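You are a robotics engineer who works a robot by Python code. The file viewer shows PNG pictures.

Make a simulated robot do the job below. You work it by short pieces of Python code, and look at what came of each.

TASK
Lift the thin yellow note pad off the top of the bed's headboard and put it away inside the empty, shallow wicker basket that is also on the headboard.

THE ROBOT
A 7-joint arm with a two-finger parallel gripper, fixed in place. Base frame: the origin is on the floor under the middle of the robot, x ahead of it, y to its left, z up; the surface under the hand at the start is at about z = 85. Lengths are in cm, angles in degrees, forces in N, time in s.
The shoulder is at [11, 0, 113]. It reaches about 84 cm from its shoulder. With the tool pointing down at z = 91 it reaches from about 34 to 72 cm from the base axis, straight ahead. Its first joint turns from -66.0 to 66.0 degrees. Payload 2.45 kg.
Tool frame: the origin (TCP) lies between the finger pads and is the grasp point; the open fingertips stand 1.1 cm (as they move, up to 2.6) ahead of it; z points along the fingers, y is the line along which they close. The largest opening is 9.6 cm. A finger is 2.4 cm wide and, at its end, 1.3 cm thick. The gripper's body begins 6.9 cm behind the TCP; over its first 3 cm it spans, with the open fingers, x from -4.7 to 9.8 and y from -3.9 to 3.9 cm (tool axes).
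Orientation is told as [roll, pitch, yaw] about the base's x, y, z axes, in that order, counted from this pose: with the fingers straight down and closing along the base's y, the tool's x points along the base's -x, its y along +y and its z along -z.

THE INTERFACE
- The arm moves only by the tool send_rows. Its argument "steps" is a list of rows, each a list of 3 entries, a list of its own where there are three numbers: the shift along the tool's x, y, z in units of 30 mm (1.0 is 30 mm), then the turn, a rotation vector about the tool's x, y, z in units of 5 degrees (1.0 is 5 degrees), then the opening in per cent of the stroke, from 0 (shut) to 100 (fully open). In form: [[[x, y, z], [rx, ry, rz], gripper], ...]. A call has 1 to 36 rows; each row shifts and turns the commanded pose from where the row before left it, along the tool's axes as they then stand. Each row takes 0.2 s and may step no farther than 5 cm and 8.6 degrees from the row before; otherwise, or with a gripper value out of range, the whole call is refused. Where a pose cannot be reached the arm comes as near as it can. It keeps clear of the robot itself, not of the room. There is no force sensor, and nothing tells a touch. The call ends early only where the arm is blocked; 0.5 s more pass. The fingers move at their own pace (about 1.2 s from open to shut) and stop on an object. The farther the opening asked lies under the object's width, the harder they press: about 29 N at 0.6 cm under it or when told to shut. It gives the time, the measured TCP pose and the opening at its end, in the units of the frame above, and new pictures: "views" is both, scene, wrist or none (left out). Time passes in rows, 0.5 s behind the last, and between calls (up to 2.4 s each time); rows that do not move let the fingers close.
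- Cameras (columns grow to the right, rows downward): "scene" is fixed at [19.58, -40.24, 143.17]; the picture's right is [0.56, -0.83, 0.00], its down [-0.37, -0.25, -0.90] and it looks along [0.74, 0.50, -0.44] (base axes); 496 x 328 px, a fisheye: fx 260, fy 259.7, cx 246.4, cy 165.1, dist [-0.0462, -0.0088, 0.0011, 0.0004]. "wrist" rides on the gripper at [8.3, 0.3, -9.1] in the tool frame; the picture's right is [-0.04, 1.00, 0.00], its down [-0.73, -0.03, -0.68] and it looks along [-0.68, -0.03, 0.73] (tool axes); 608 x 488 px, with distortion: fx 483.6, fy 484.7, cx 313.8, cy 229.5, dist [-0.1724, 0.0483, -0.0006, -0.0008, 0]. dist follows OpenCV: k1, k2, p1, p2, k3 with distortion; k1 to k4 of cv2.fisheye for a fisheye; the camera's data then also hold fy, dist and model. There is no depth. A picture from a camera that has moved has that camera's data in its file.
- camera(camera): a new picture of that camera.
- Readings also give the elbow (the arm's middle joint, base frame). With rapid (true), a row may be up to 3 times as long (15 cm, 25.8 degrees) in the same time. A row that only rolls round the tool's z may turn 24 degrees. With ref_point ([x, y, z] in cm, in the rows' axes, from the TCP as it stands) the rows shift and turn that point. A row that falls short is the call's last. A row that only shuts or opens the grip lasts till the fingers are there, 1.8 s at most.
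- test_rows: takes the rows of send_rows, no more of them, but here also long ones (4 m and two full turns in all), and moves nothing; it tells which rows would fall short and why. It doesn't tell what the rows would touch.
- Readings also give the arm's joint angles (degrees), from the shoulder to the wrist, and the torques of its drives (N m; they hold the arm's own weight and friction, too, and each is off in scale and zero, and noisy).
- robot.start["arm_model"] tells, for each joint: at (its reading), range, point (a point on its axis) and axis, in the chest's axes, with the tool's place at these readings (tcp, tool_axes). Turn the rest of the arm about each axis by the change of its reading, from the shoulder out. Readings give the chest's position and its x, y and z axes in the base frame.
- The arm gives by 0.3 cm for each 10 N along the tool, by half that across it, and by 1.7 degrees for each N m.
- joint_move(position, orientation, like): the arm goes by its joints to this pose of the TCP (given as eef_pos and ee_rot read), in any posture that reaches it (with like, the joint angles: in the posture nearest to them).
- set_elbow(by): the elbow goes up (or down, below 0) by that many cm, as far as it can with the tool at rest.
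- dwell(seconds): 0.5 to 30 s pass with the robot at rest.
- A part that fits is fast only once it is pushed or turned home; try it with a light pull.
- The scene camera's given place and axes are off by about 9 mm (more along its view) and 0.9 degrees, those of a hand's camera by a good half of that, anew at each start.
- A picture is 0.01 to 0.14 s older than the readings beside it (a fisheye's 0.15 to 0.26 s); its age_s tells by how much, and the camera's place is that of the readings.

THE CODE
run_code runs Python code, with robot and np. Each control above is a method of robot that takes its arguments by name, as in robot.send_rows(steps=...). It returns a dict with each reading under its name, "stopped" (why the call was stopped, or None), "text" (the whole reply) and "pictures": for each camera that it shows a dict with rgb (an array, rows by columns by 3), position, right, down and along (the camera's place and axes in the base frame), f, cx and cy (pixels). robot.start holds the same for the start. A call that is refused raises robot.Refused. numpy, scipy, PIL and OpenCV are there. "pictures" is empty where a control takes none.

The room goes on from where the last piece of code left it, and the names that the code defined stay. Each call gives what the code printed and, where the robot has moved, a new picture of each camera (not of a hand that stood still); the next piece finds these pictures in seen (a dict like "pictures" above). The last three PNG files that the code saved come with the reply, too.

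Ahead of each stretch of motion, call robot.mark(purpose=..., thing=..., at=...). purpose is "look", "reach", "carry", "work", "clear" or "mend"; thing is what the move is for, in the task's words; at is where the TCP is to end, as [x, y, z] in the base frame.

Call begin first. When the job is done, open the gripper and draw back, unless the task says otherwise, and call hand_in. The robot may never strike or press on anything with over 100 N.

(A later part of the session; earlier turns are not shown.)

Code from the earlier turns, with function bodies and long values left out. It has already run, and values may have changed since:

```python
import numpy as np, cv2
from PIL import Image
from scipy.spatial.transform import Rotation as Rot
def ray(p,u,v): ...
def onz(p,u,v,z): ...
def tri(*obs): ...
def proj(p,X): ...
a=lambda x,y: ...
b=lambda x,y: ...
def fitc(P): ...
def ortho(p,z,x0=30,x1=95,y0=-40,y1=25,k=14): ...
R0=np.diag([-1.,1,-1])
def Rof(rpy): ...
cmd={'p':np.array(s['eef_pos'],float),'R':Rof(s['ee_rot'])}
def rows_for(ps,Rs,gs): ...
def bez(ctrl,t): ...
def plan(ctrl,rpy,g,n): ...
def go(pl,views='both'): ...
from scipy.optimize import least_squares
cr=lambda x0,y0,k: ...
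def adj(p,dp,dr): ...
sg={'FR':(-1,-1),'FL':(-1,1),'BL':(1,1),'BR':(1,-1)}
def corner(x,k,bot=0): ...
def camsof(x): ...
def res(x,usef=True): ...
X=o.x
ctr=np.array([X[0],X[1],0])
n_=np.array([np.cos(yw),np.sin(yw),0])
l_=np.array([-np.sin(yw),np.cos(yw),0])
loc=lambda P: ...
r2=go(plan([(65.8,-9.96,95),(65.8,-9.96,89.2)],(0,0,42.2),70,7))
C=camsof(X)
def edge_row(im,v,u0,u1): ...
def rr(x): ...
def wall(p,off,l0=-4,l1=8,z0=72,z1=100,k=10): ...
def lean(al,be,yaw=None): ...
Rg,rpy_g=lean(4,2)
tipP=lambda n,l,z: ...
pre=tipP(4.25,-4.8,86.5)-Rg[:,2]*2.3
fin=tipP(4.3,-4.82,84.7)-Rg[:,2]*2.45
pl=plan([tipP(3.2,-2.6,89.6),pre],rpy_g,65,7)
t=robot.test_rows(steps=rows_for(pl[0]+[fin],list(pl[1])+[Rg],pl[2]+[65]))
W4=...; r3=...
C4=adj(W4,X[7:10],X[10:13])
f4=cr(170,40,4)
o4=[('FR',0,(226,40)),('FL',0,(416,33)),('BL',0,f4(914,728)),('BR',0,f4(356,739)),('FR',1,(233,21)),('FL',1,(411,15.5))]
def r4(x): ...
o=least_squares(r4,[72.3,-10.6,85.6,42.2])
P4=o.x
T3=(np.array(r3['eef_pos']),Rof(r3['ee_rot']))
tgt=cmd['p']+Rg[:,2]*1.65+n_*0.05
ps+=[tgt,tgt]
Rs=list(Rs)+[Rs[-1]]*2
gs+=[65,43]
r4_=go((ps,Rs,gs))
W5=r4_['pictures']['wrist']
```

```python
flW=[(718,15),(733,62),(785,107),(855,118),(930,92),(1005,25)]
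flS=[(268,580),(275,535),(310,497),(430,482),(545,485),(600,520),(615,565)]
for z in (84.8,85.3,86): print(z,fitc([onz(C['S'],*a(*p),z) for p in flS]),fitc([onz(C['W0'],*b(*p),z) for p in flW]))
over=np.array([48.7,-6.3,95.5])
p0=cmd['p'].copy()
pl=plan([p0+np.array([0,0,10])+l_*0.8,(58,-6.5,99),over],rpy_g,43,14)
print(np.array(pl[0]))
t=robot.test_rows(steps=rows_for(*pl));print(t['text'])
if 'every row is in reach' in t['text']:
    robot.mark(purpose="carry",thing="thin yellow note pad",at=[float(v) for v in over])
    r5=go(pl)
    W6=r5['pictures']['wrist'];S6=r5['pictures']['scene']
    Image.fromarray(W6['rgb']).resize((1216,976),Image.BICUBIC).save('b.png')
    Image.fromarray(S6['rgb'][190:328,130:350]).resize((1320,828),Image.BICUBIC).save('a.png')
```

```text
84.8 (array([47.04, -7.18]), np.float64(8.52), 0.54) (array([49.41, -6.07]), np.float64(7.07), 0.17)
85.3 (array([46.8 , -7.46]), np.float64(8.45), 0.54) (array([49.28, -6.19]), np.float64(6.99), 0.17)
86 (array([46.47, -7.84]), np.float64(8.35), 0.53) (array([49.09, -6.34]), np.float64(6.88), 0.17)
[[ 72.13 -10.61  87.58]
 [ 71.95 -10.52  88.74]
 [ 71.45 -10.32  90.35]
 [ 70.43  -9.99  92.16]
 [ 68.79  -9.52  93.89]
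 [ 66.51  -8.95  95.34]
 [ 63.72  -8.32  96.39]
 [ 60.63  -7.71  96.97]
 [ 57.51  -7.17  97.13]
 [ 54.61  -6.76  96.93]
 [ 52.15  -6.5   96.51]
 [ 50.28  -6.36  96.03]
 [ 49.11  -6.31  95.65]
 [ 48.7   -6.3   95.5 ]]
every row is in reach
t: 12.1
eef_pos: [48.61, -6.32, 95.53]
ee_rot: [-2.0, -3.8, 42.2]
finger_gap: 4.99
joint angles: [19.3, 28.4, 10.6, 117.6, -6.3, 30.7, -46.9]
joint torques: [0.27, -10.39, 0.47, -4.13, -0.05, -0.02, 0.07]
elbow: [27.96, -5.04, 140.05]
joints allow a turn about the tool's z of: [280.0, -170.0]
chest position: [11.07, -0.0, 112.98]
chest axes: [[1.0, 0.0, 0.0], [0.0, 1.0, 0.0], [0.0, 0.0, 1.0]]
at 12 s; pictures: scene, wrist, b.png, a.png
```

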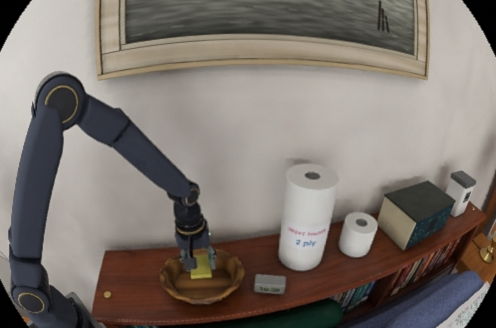

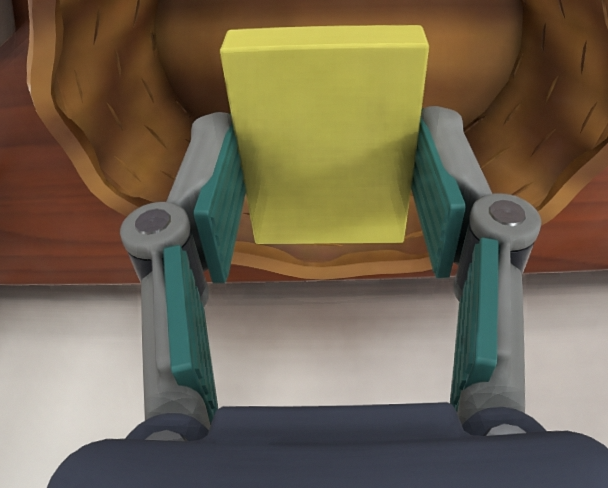

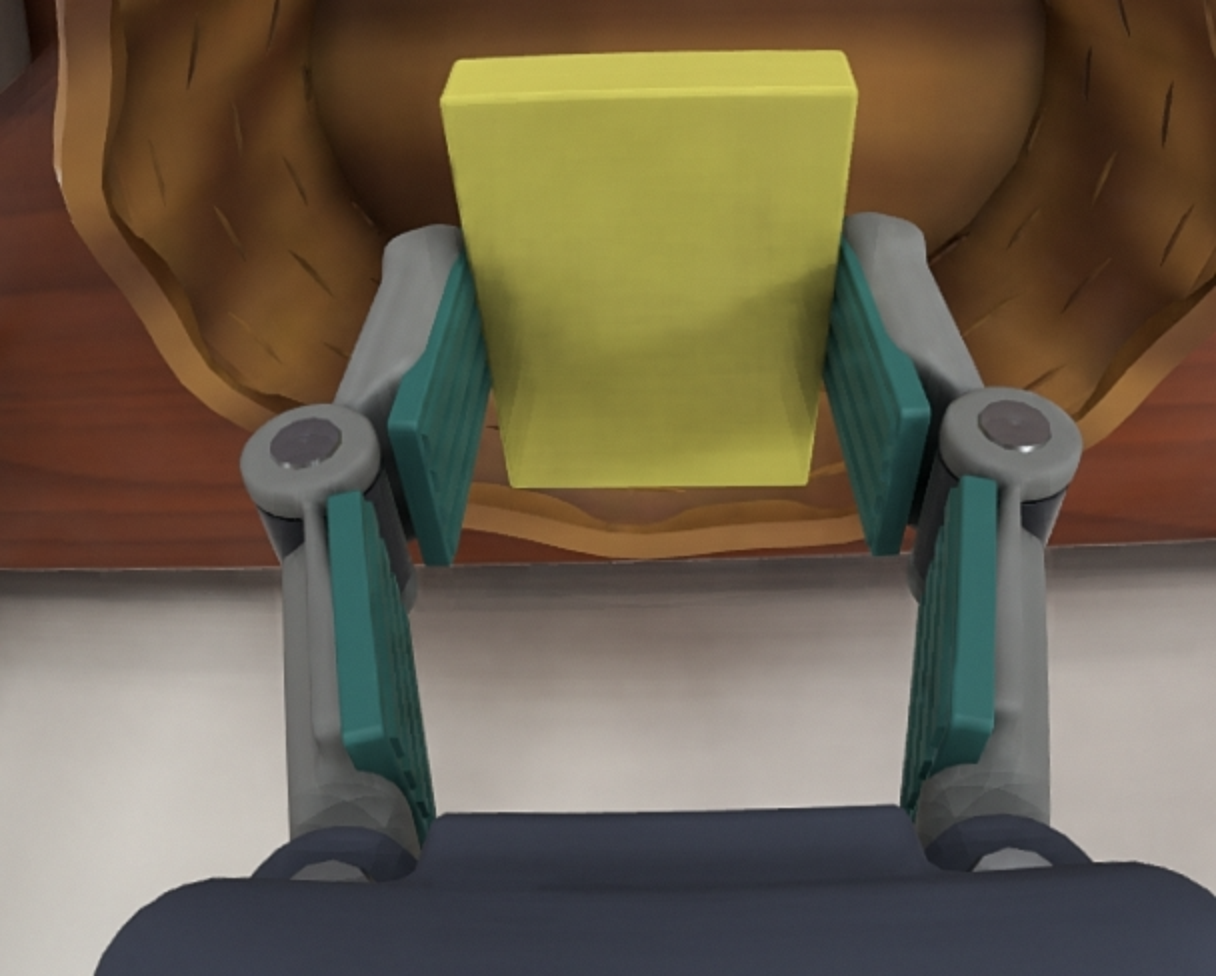

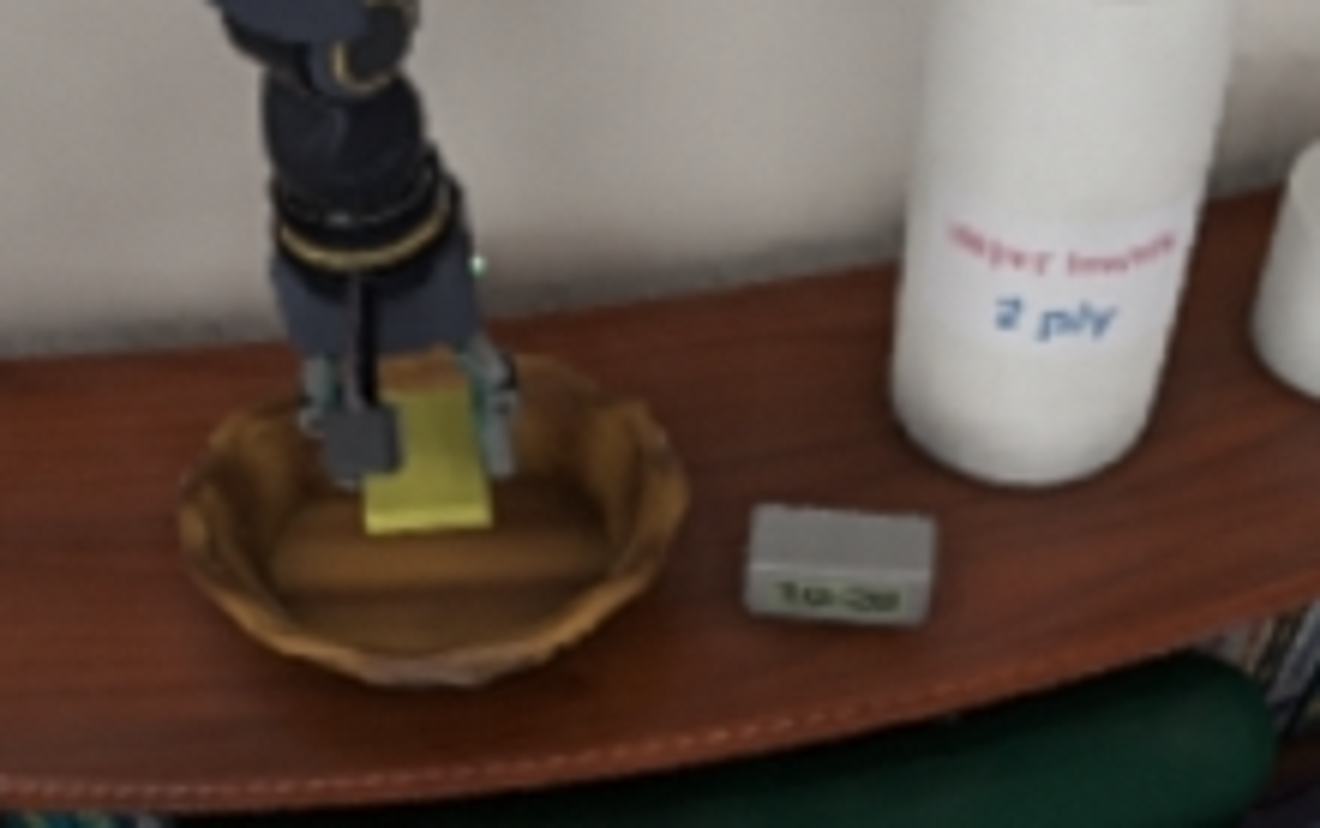

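```python
C6=adj(W6,X[7:10],X[10:13])
fl6=[(308,30),(312,100),(345,185),(380,232),(935,258),(985,205),(1032,135),(1045,60),(1045,10)]
for z in (84.3,84.8,85.3,85.8,86.3):
    P6=[onz(C6,*b(*p),z) for p in fl6];P0=[onz(C['W0'],*b(*p),z) for p in flW]
    print(z,fitc(P6),fitc(P0),fitc(P6+P0))
bc=np.array([48.9,-6.3,0])
def orth(p,z,R=10,k=15):
    g=np.arange(R,-R,-1/k);L,N=np.meshgrid(g,g)
    P=bc+np.outer(N.ravel(),n_)+np.outer(L.ravel(),l_);P[:,2]=z
    uv=proj(p,P).reshape(L.shape+(2,)).astype(np.float32)
    im=cv2.remap(p['rgb'],uv[...,0],uv[...,1],cv2.INTER_CUBIC)
    im=np.clip(im*1.7,0,255).astype(np.uint8)
    cv2.circle(im,(R*k,R*k),7*k,(0,255,255),1);return im
Image.fromarray(np.vstack([np.hstack([orth(c,z) for c in (C['S'],C['W0'],C6)]) for z in (84.5,85.25,86)])).save('a.png')
# pad in the hand
o6=[('FR',0,b(441,97)),('FL',0,b(858,92)),('BL',0,b(808,485)),('BR',0,b(510,488)),('FR',1,b(456,61)),('FL',1,b(845,51))]
def r6(x):
    Rm=Rot.from_rotvec(x[3:],degrees=True).as_matrix();out=[]
    for k,bt,uv in o6:
        P=x[:3]+Rm@corner(np.r_[0,0,0,42.2,X[4:7]],k,bt);out+=list(proj(C6,P)[0]-uv)
    return out
o=least_squares(r6,[49,-6,93.5,0,0,0]);print(o.x,o.fun,o.x[:3]-r5['eef_pos'])
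print('back edge',[loc(onz(C6,*b(*p),84.5)).round(2).tolist() for p in [(5,570),(600,561),(1210,542)]])
```

```text
84.3 (array([49.24, -5.43]), np.float64(8.21), 0.1) (array([49.55, -5.96]), np.float64(7.15), 0.18) (array([48.7 , -5.77]), np.float64(8.1), 0.37)
84.8 (array([49.06, -5.58]), np.float64(8.01), 0.09) (array([49.41, -6.07]), np.float64(7.07), 0.17) (array([48.6 , -5.89]), np.float64(7.92), 0.32)
85.3 (array([48.89, -5.73]), np.float64(7.81), 0.09) (array([49.28, -6.19]), np.float64(6.99), 0.17) (array([48.51, -6.01]), np.float64(7.75), 0.27)
85.8 (array([48.71, -5.89]), np.float64(7.61), 0.09) (array([49.14, -6.3 ]), np.float64(6.92), 0.17) (array([48.42, -6.13]), np.float64(7.57), 0.23)
86.3 (array([48.53, -6.04]), np.float64(7.4), 0.09) (array([49.01, -6.41]), np.float64(6.84), 0.17) (array([48.33, -6.24]), np.float64(7.4), 0.2)
[48.77 -6.16 93.76 -0.32 -0.4  -0.26] [-0.05  1.37  0.26 -0.27 -0.63  0.62  0.43 -0.04  0.49 -1.29 -0.53 -0.36] [ 0.16  0.16 -1.77]
back edge [[8.76, -11.74], [7.61, 11.83], [6.83, 33.03]]
at 12 s; pictures: a.png
```

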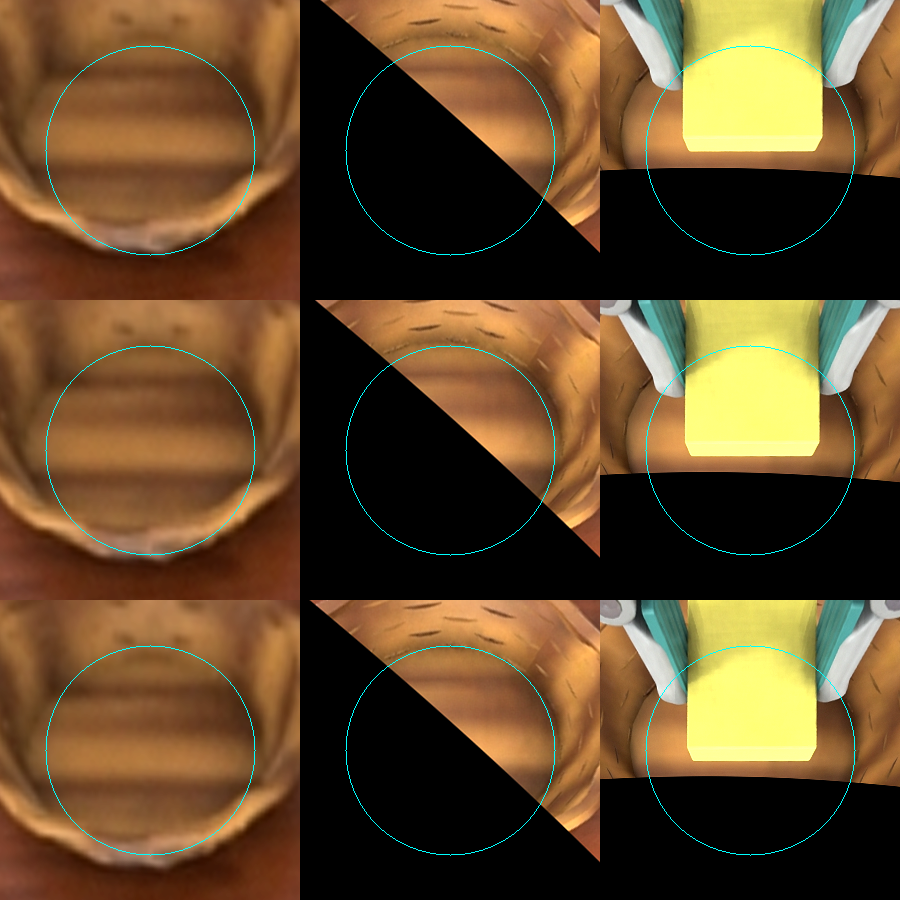

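```python
put=np.array([48.6,-6.2,88.1])
robot.mark(purpose="carry",thing="thin yellow note pad",at=[float(v) for v in put])
r6_=go(plan([(48.6,-6.2,89.5),put],rpy_g,43,8))
W7=r6_['pictures']['wrist'];S7=r6_['pictures']['scene']
Image.fromarray(W7['rgb']).resize((1216,976),Image.BICUBIC).save('b.png')
Image.fromarray(S7['rgb'][190:328,130:350]).resize((1320,828),Image.BICUBIC).save('a.png')
```

```text
t: 14.0
eef_pos: [48.52, -6.25, 88.09]
ee_rot: [-1.9, -3.7, 42.1]
finger_gap: 4.99
joint angles: [16.8, 39.8, 7.5, 117.9, -9.0, 18.9, -44.9]
joint torques: [0.43, -11.2, 0.41, -2.87, -0.06, -0.14, 0.05]
elbow: [32.97, -6.07, 136.05]
joints allow a turn about the tool's z of: [280.0, -180.0]
chest position: [11.07, -0.0, 112.98]
chest axes: [[1.0, 0.0, 0.0], [0.0, 1.0, 0.0], [0.0, 0.0, 1.0]]
at 14 s; pictures: scene, wrist, b.png, a.png
```

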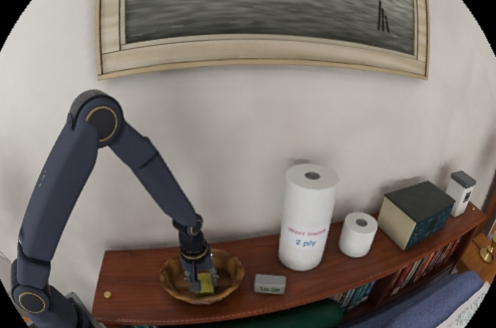

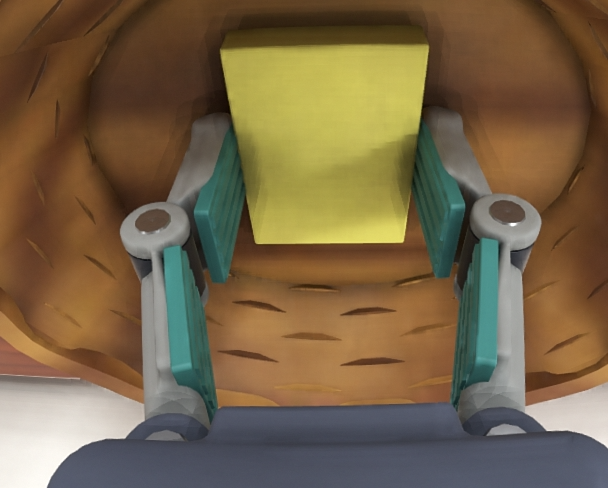

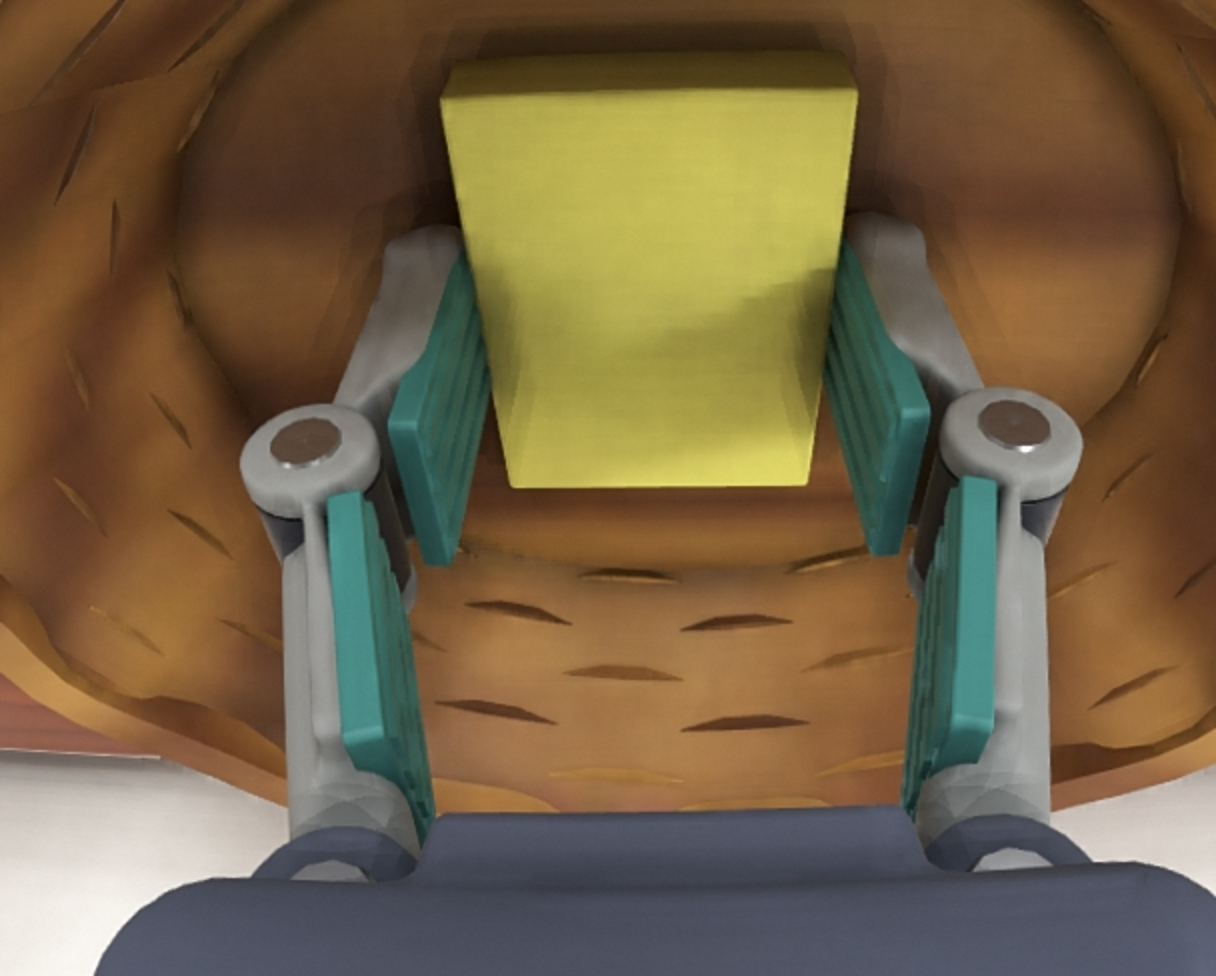

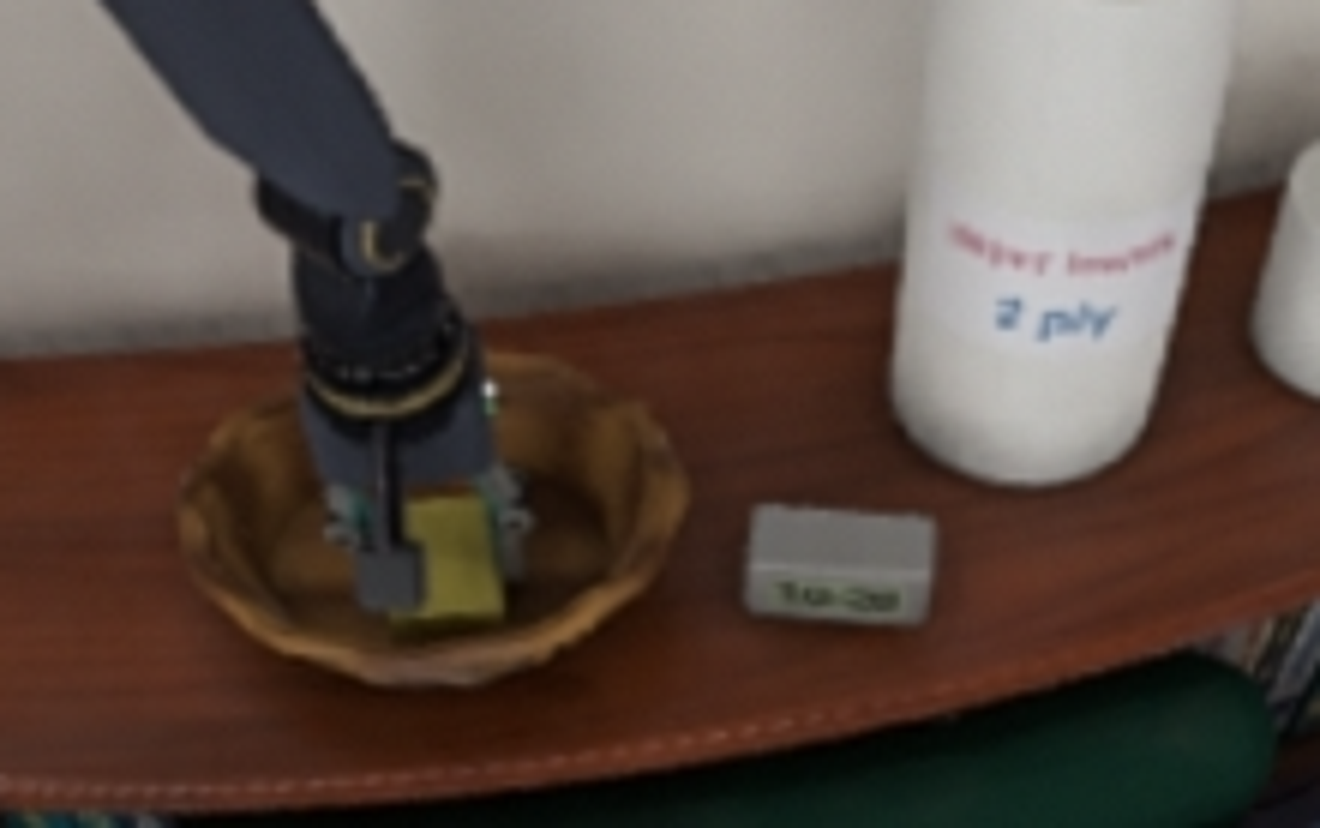

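```python
put=np.array([48.6,-6.2,87.78])
robot.mark(purpose="carry",thing="thin yellow note pad",at=[float(v) for v in put])
r7=go(plan([put],rpy_g,43,2),views='none')
up=np.array([46.5,-8.0,105.0])
robot.mark(purpose="clear",thing="thin yellow note pad",at=[float(v) for v in up])
ps,Rs,gs=plan([(48.6,-6.2,98),up],(0,0,42.2),72,9)
gs=[72]*5+[100]*4
r8=go(([cmd['p'].copy()]*2+ps,[cmd['R']]*2+list(Rs),[72,72]+gs))
W8=r8['pictures']['wrist'];S8=r8['pictures']['scene']
Image.fromarray(S8['rgb'][190:328,130:350]).resize((1320,828),Image.BICUBIC).save('a.png')
```

```text
t: 14.6
eef_pos: [48.52, -6.3, 88.01]
ee_rot: [-1.7, -3.7, 42.3]
finger_gap: 4.99
joint angles: [16.9, 40.0, 7.6, 117.7, -8.9, 19.1, -45.0]
joint torques: [0.99, -9.01, 0.66, -3.0, -0.03, -0.26, -0.02]
elbow: [33.07, -6.41, 135.66]
joints allow a turn about the tool's z of: [280.0, -180.0]
chest position: [11.06, -0.0, 112.98]
chest axes: [[1.0, 0.0, 0.0001], [0.0, 1.0, 0.0], [-0.0001, 0.0, 1.0]]
t: 17.8
eef_pos: [46.47, -8.04, 105.06]
ee_rot: [0.1, 0.2, 42.2]
finger_gap: 9.57
joint angles: [22.7, 16.3, 11.7, 112.9, -4.2, 51.3, -51.0]
joint torques: [0.11, -8.7, 0.16, -5.03, -0.16, 0.04, 0.09]
elbow: [21.94, -4.14, 143.36]
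joints allow a turn about the tool's z of: [280.0, -140.0]
chest position: [11.07, -0.0, 112.98]
chest axes: [[1.0, 0.0, 0.0], [0.0, 1.0, 0.0], [0.0, 0.0, 1.0]]
at 18 s; pictures: scene, wrist, a.png
```

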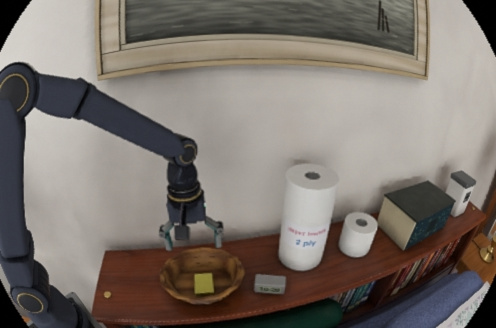

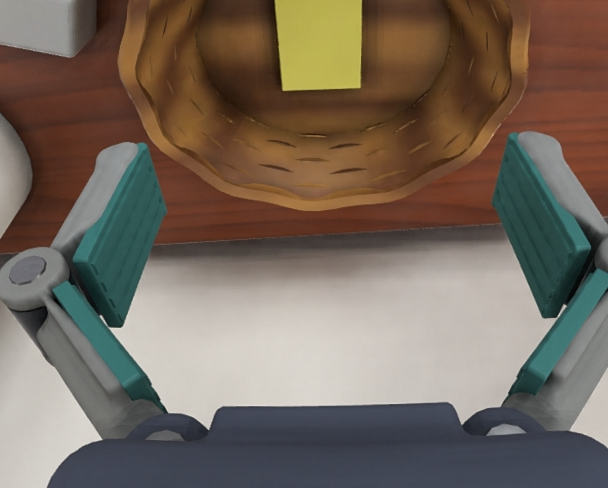

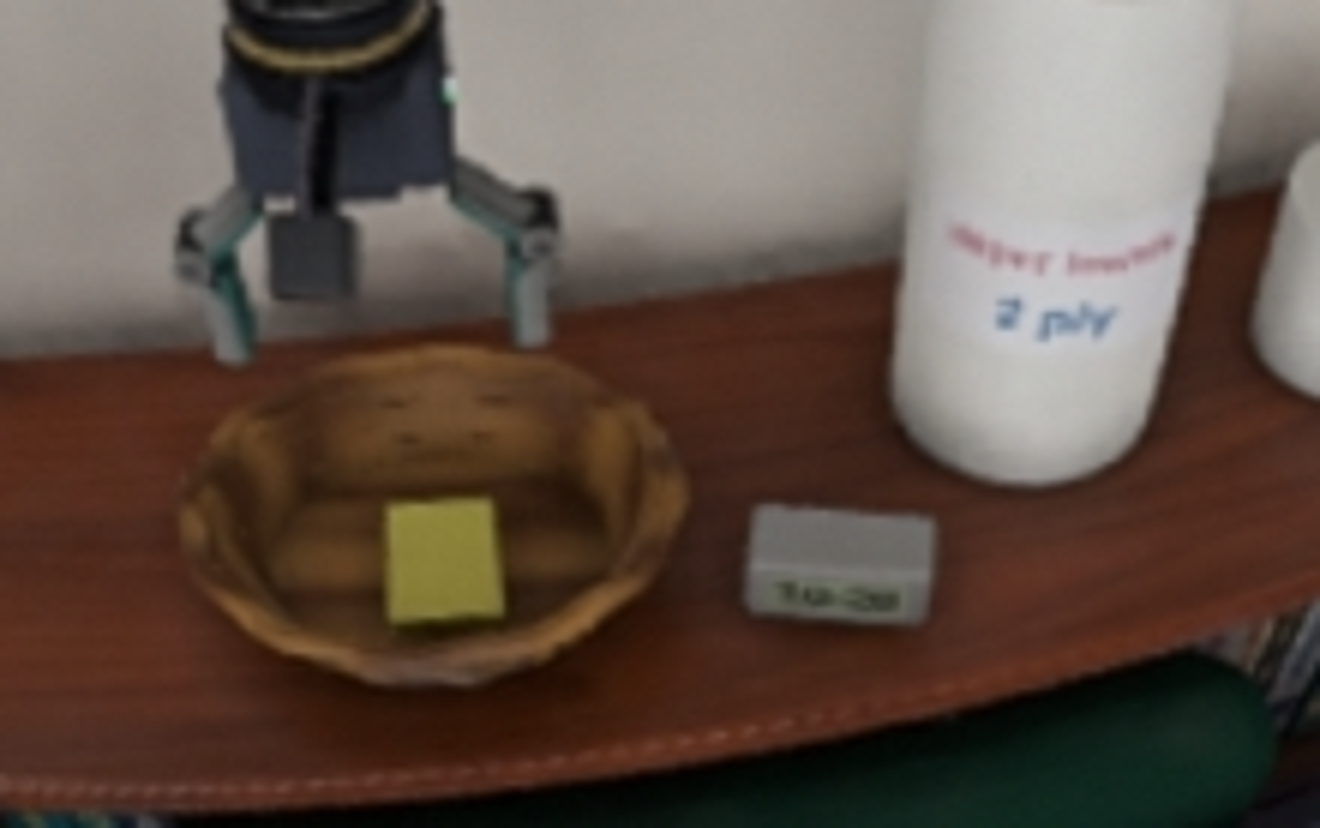

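Request:
hand_in()

```text
Handed in.
```

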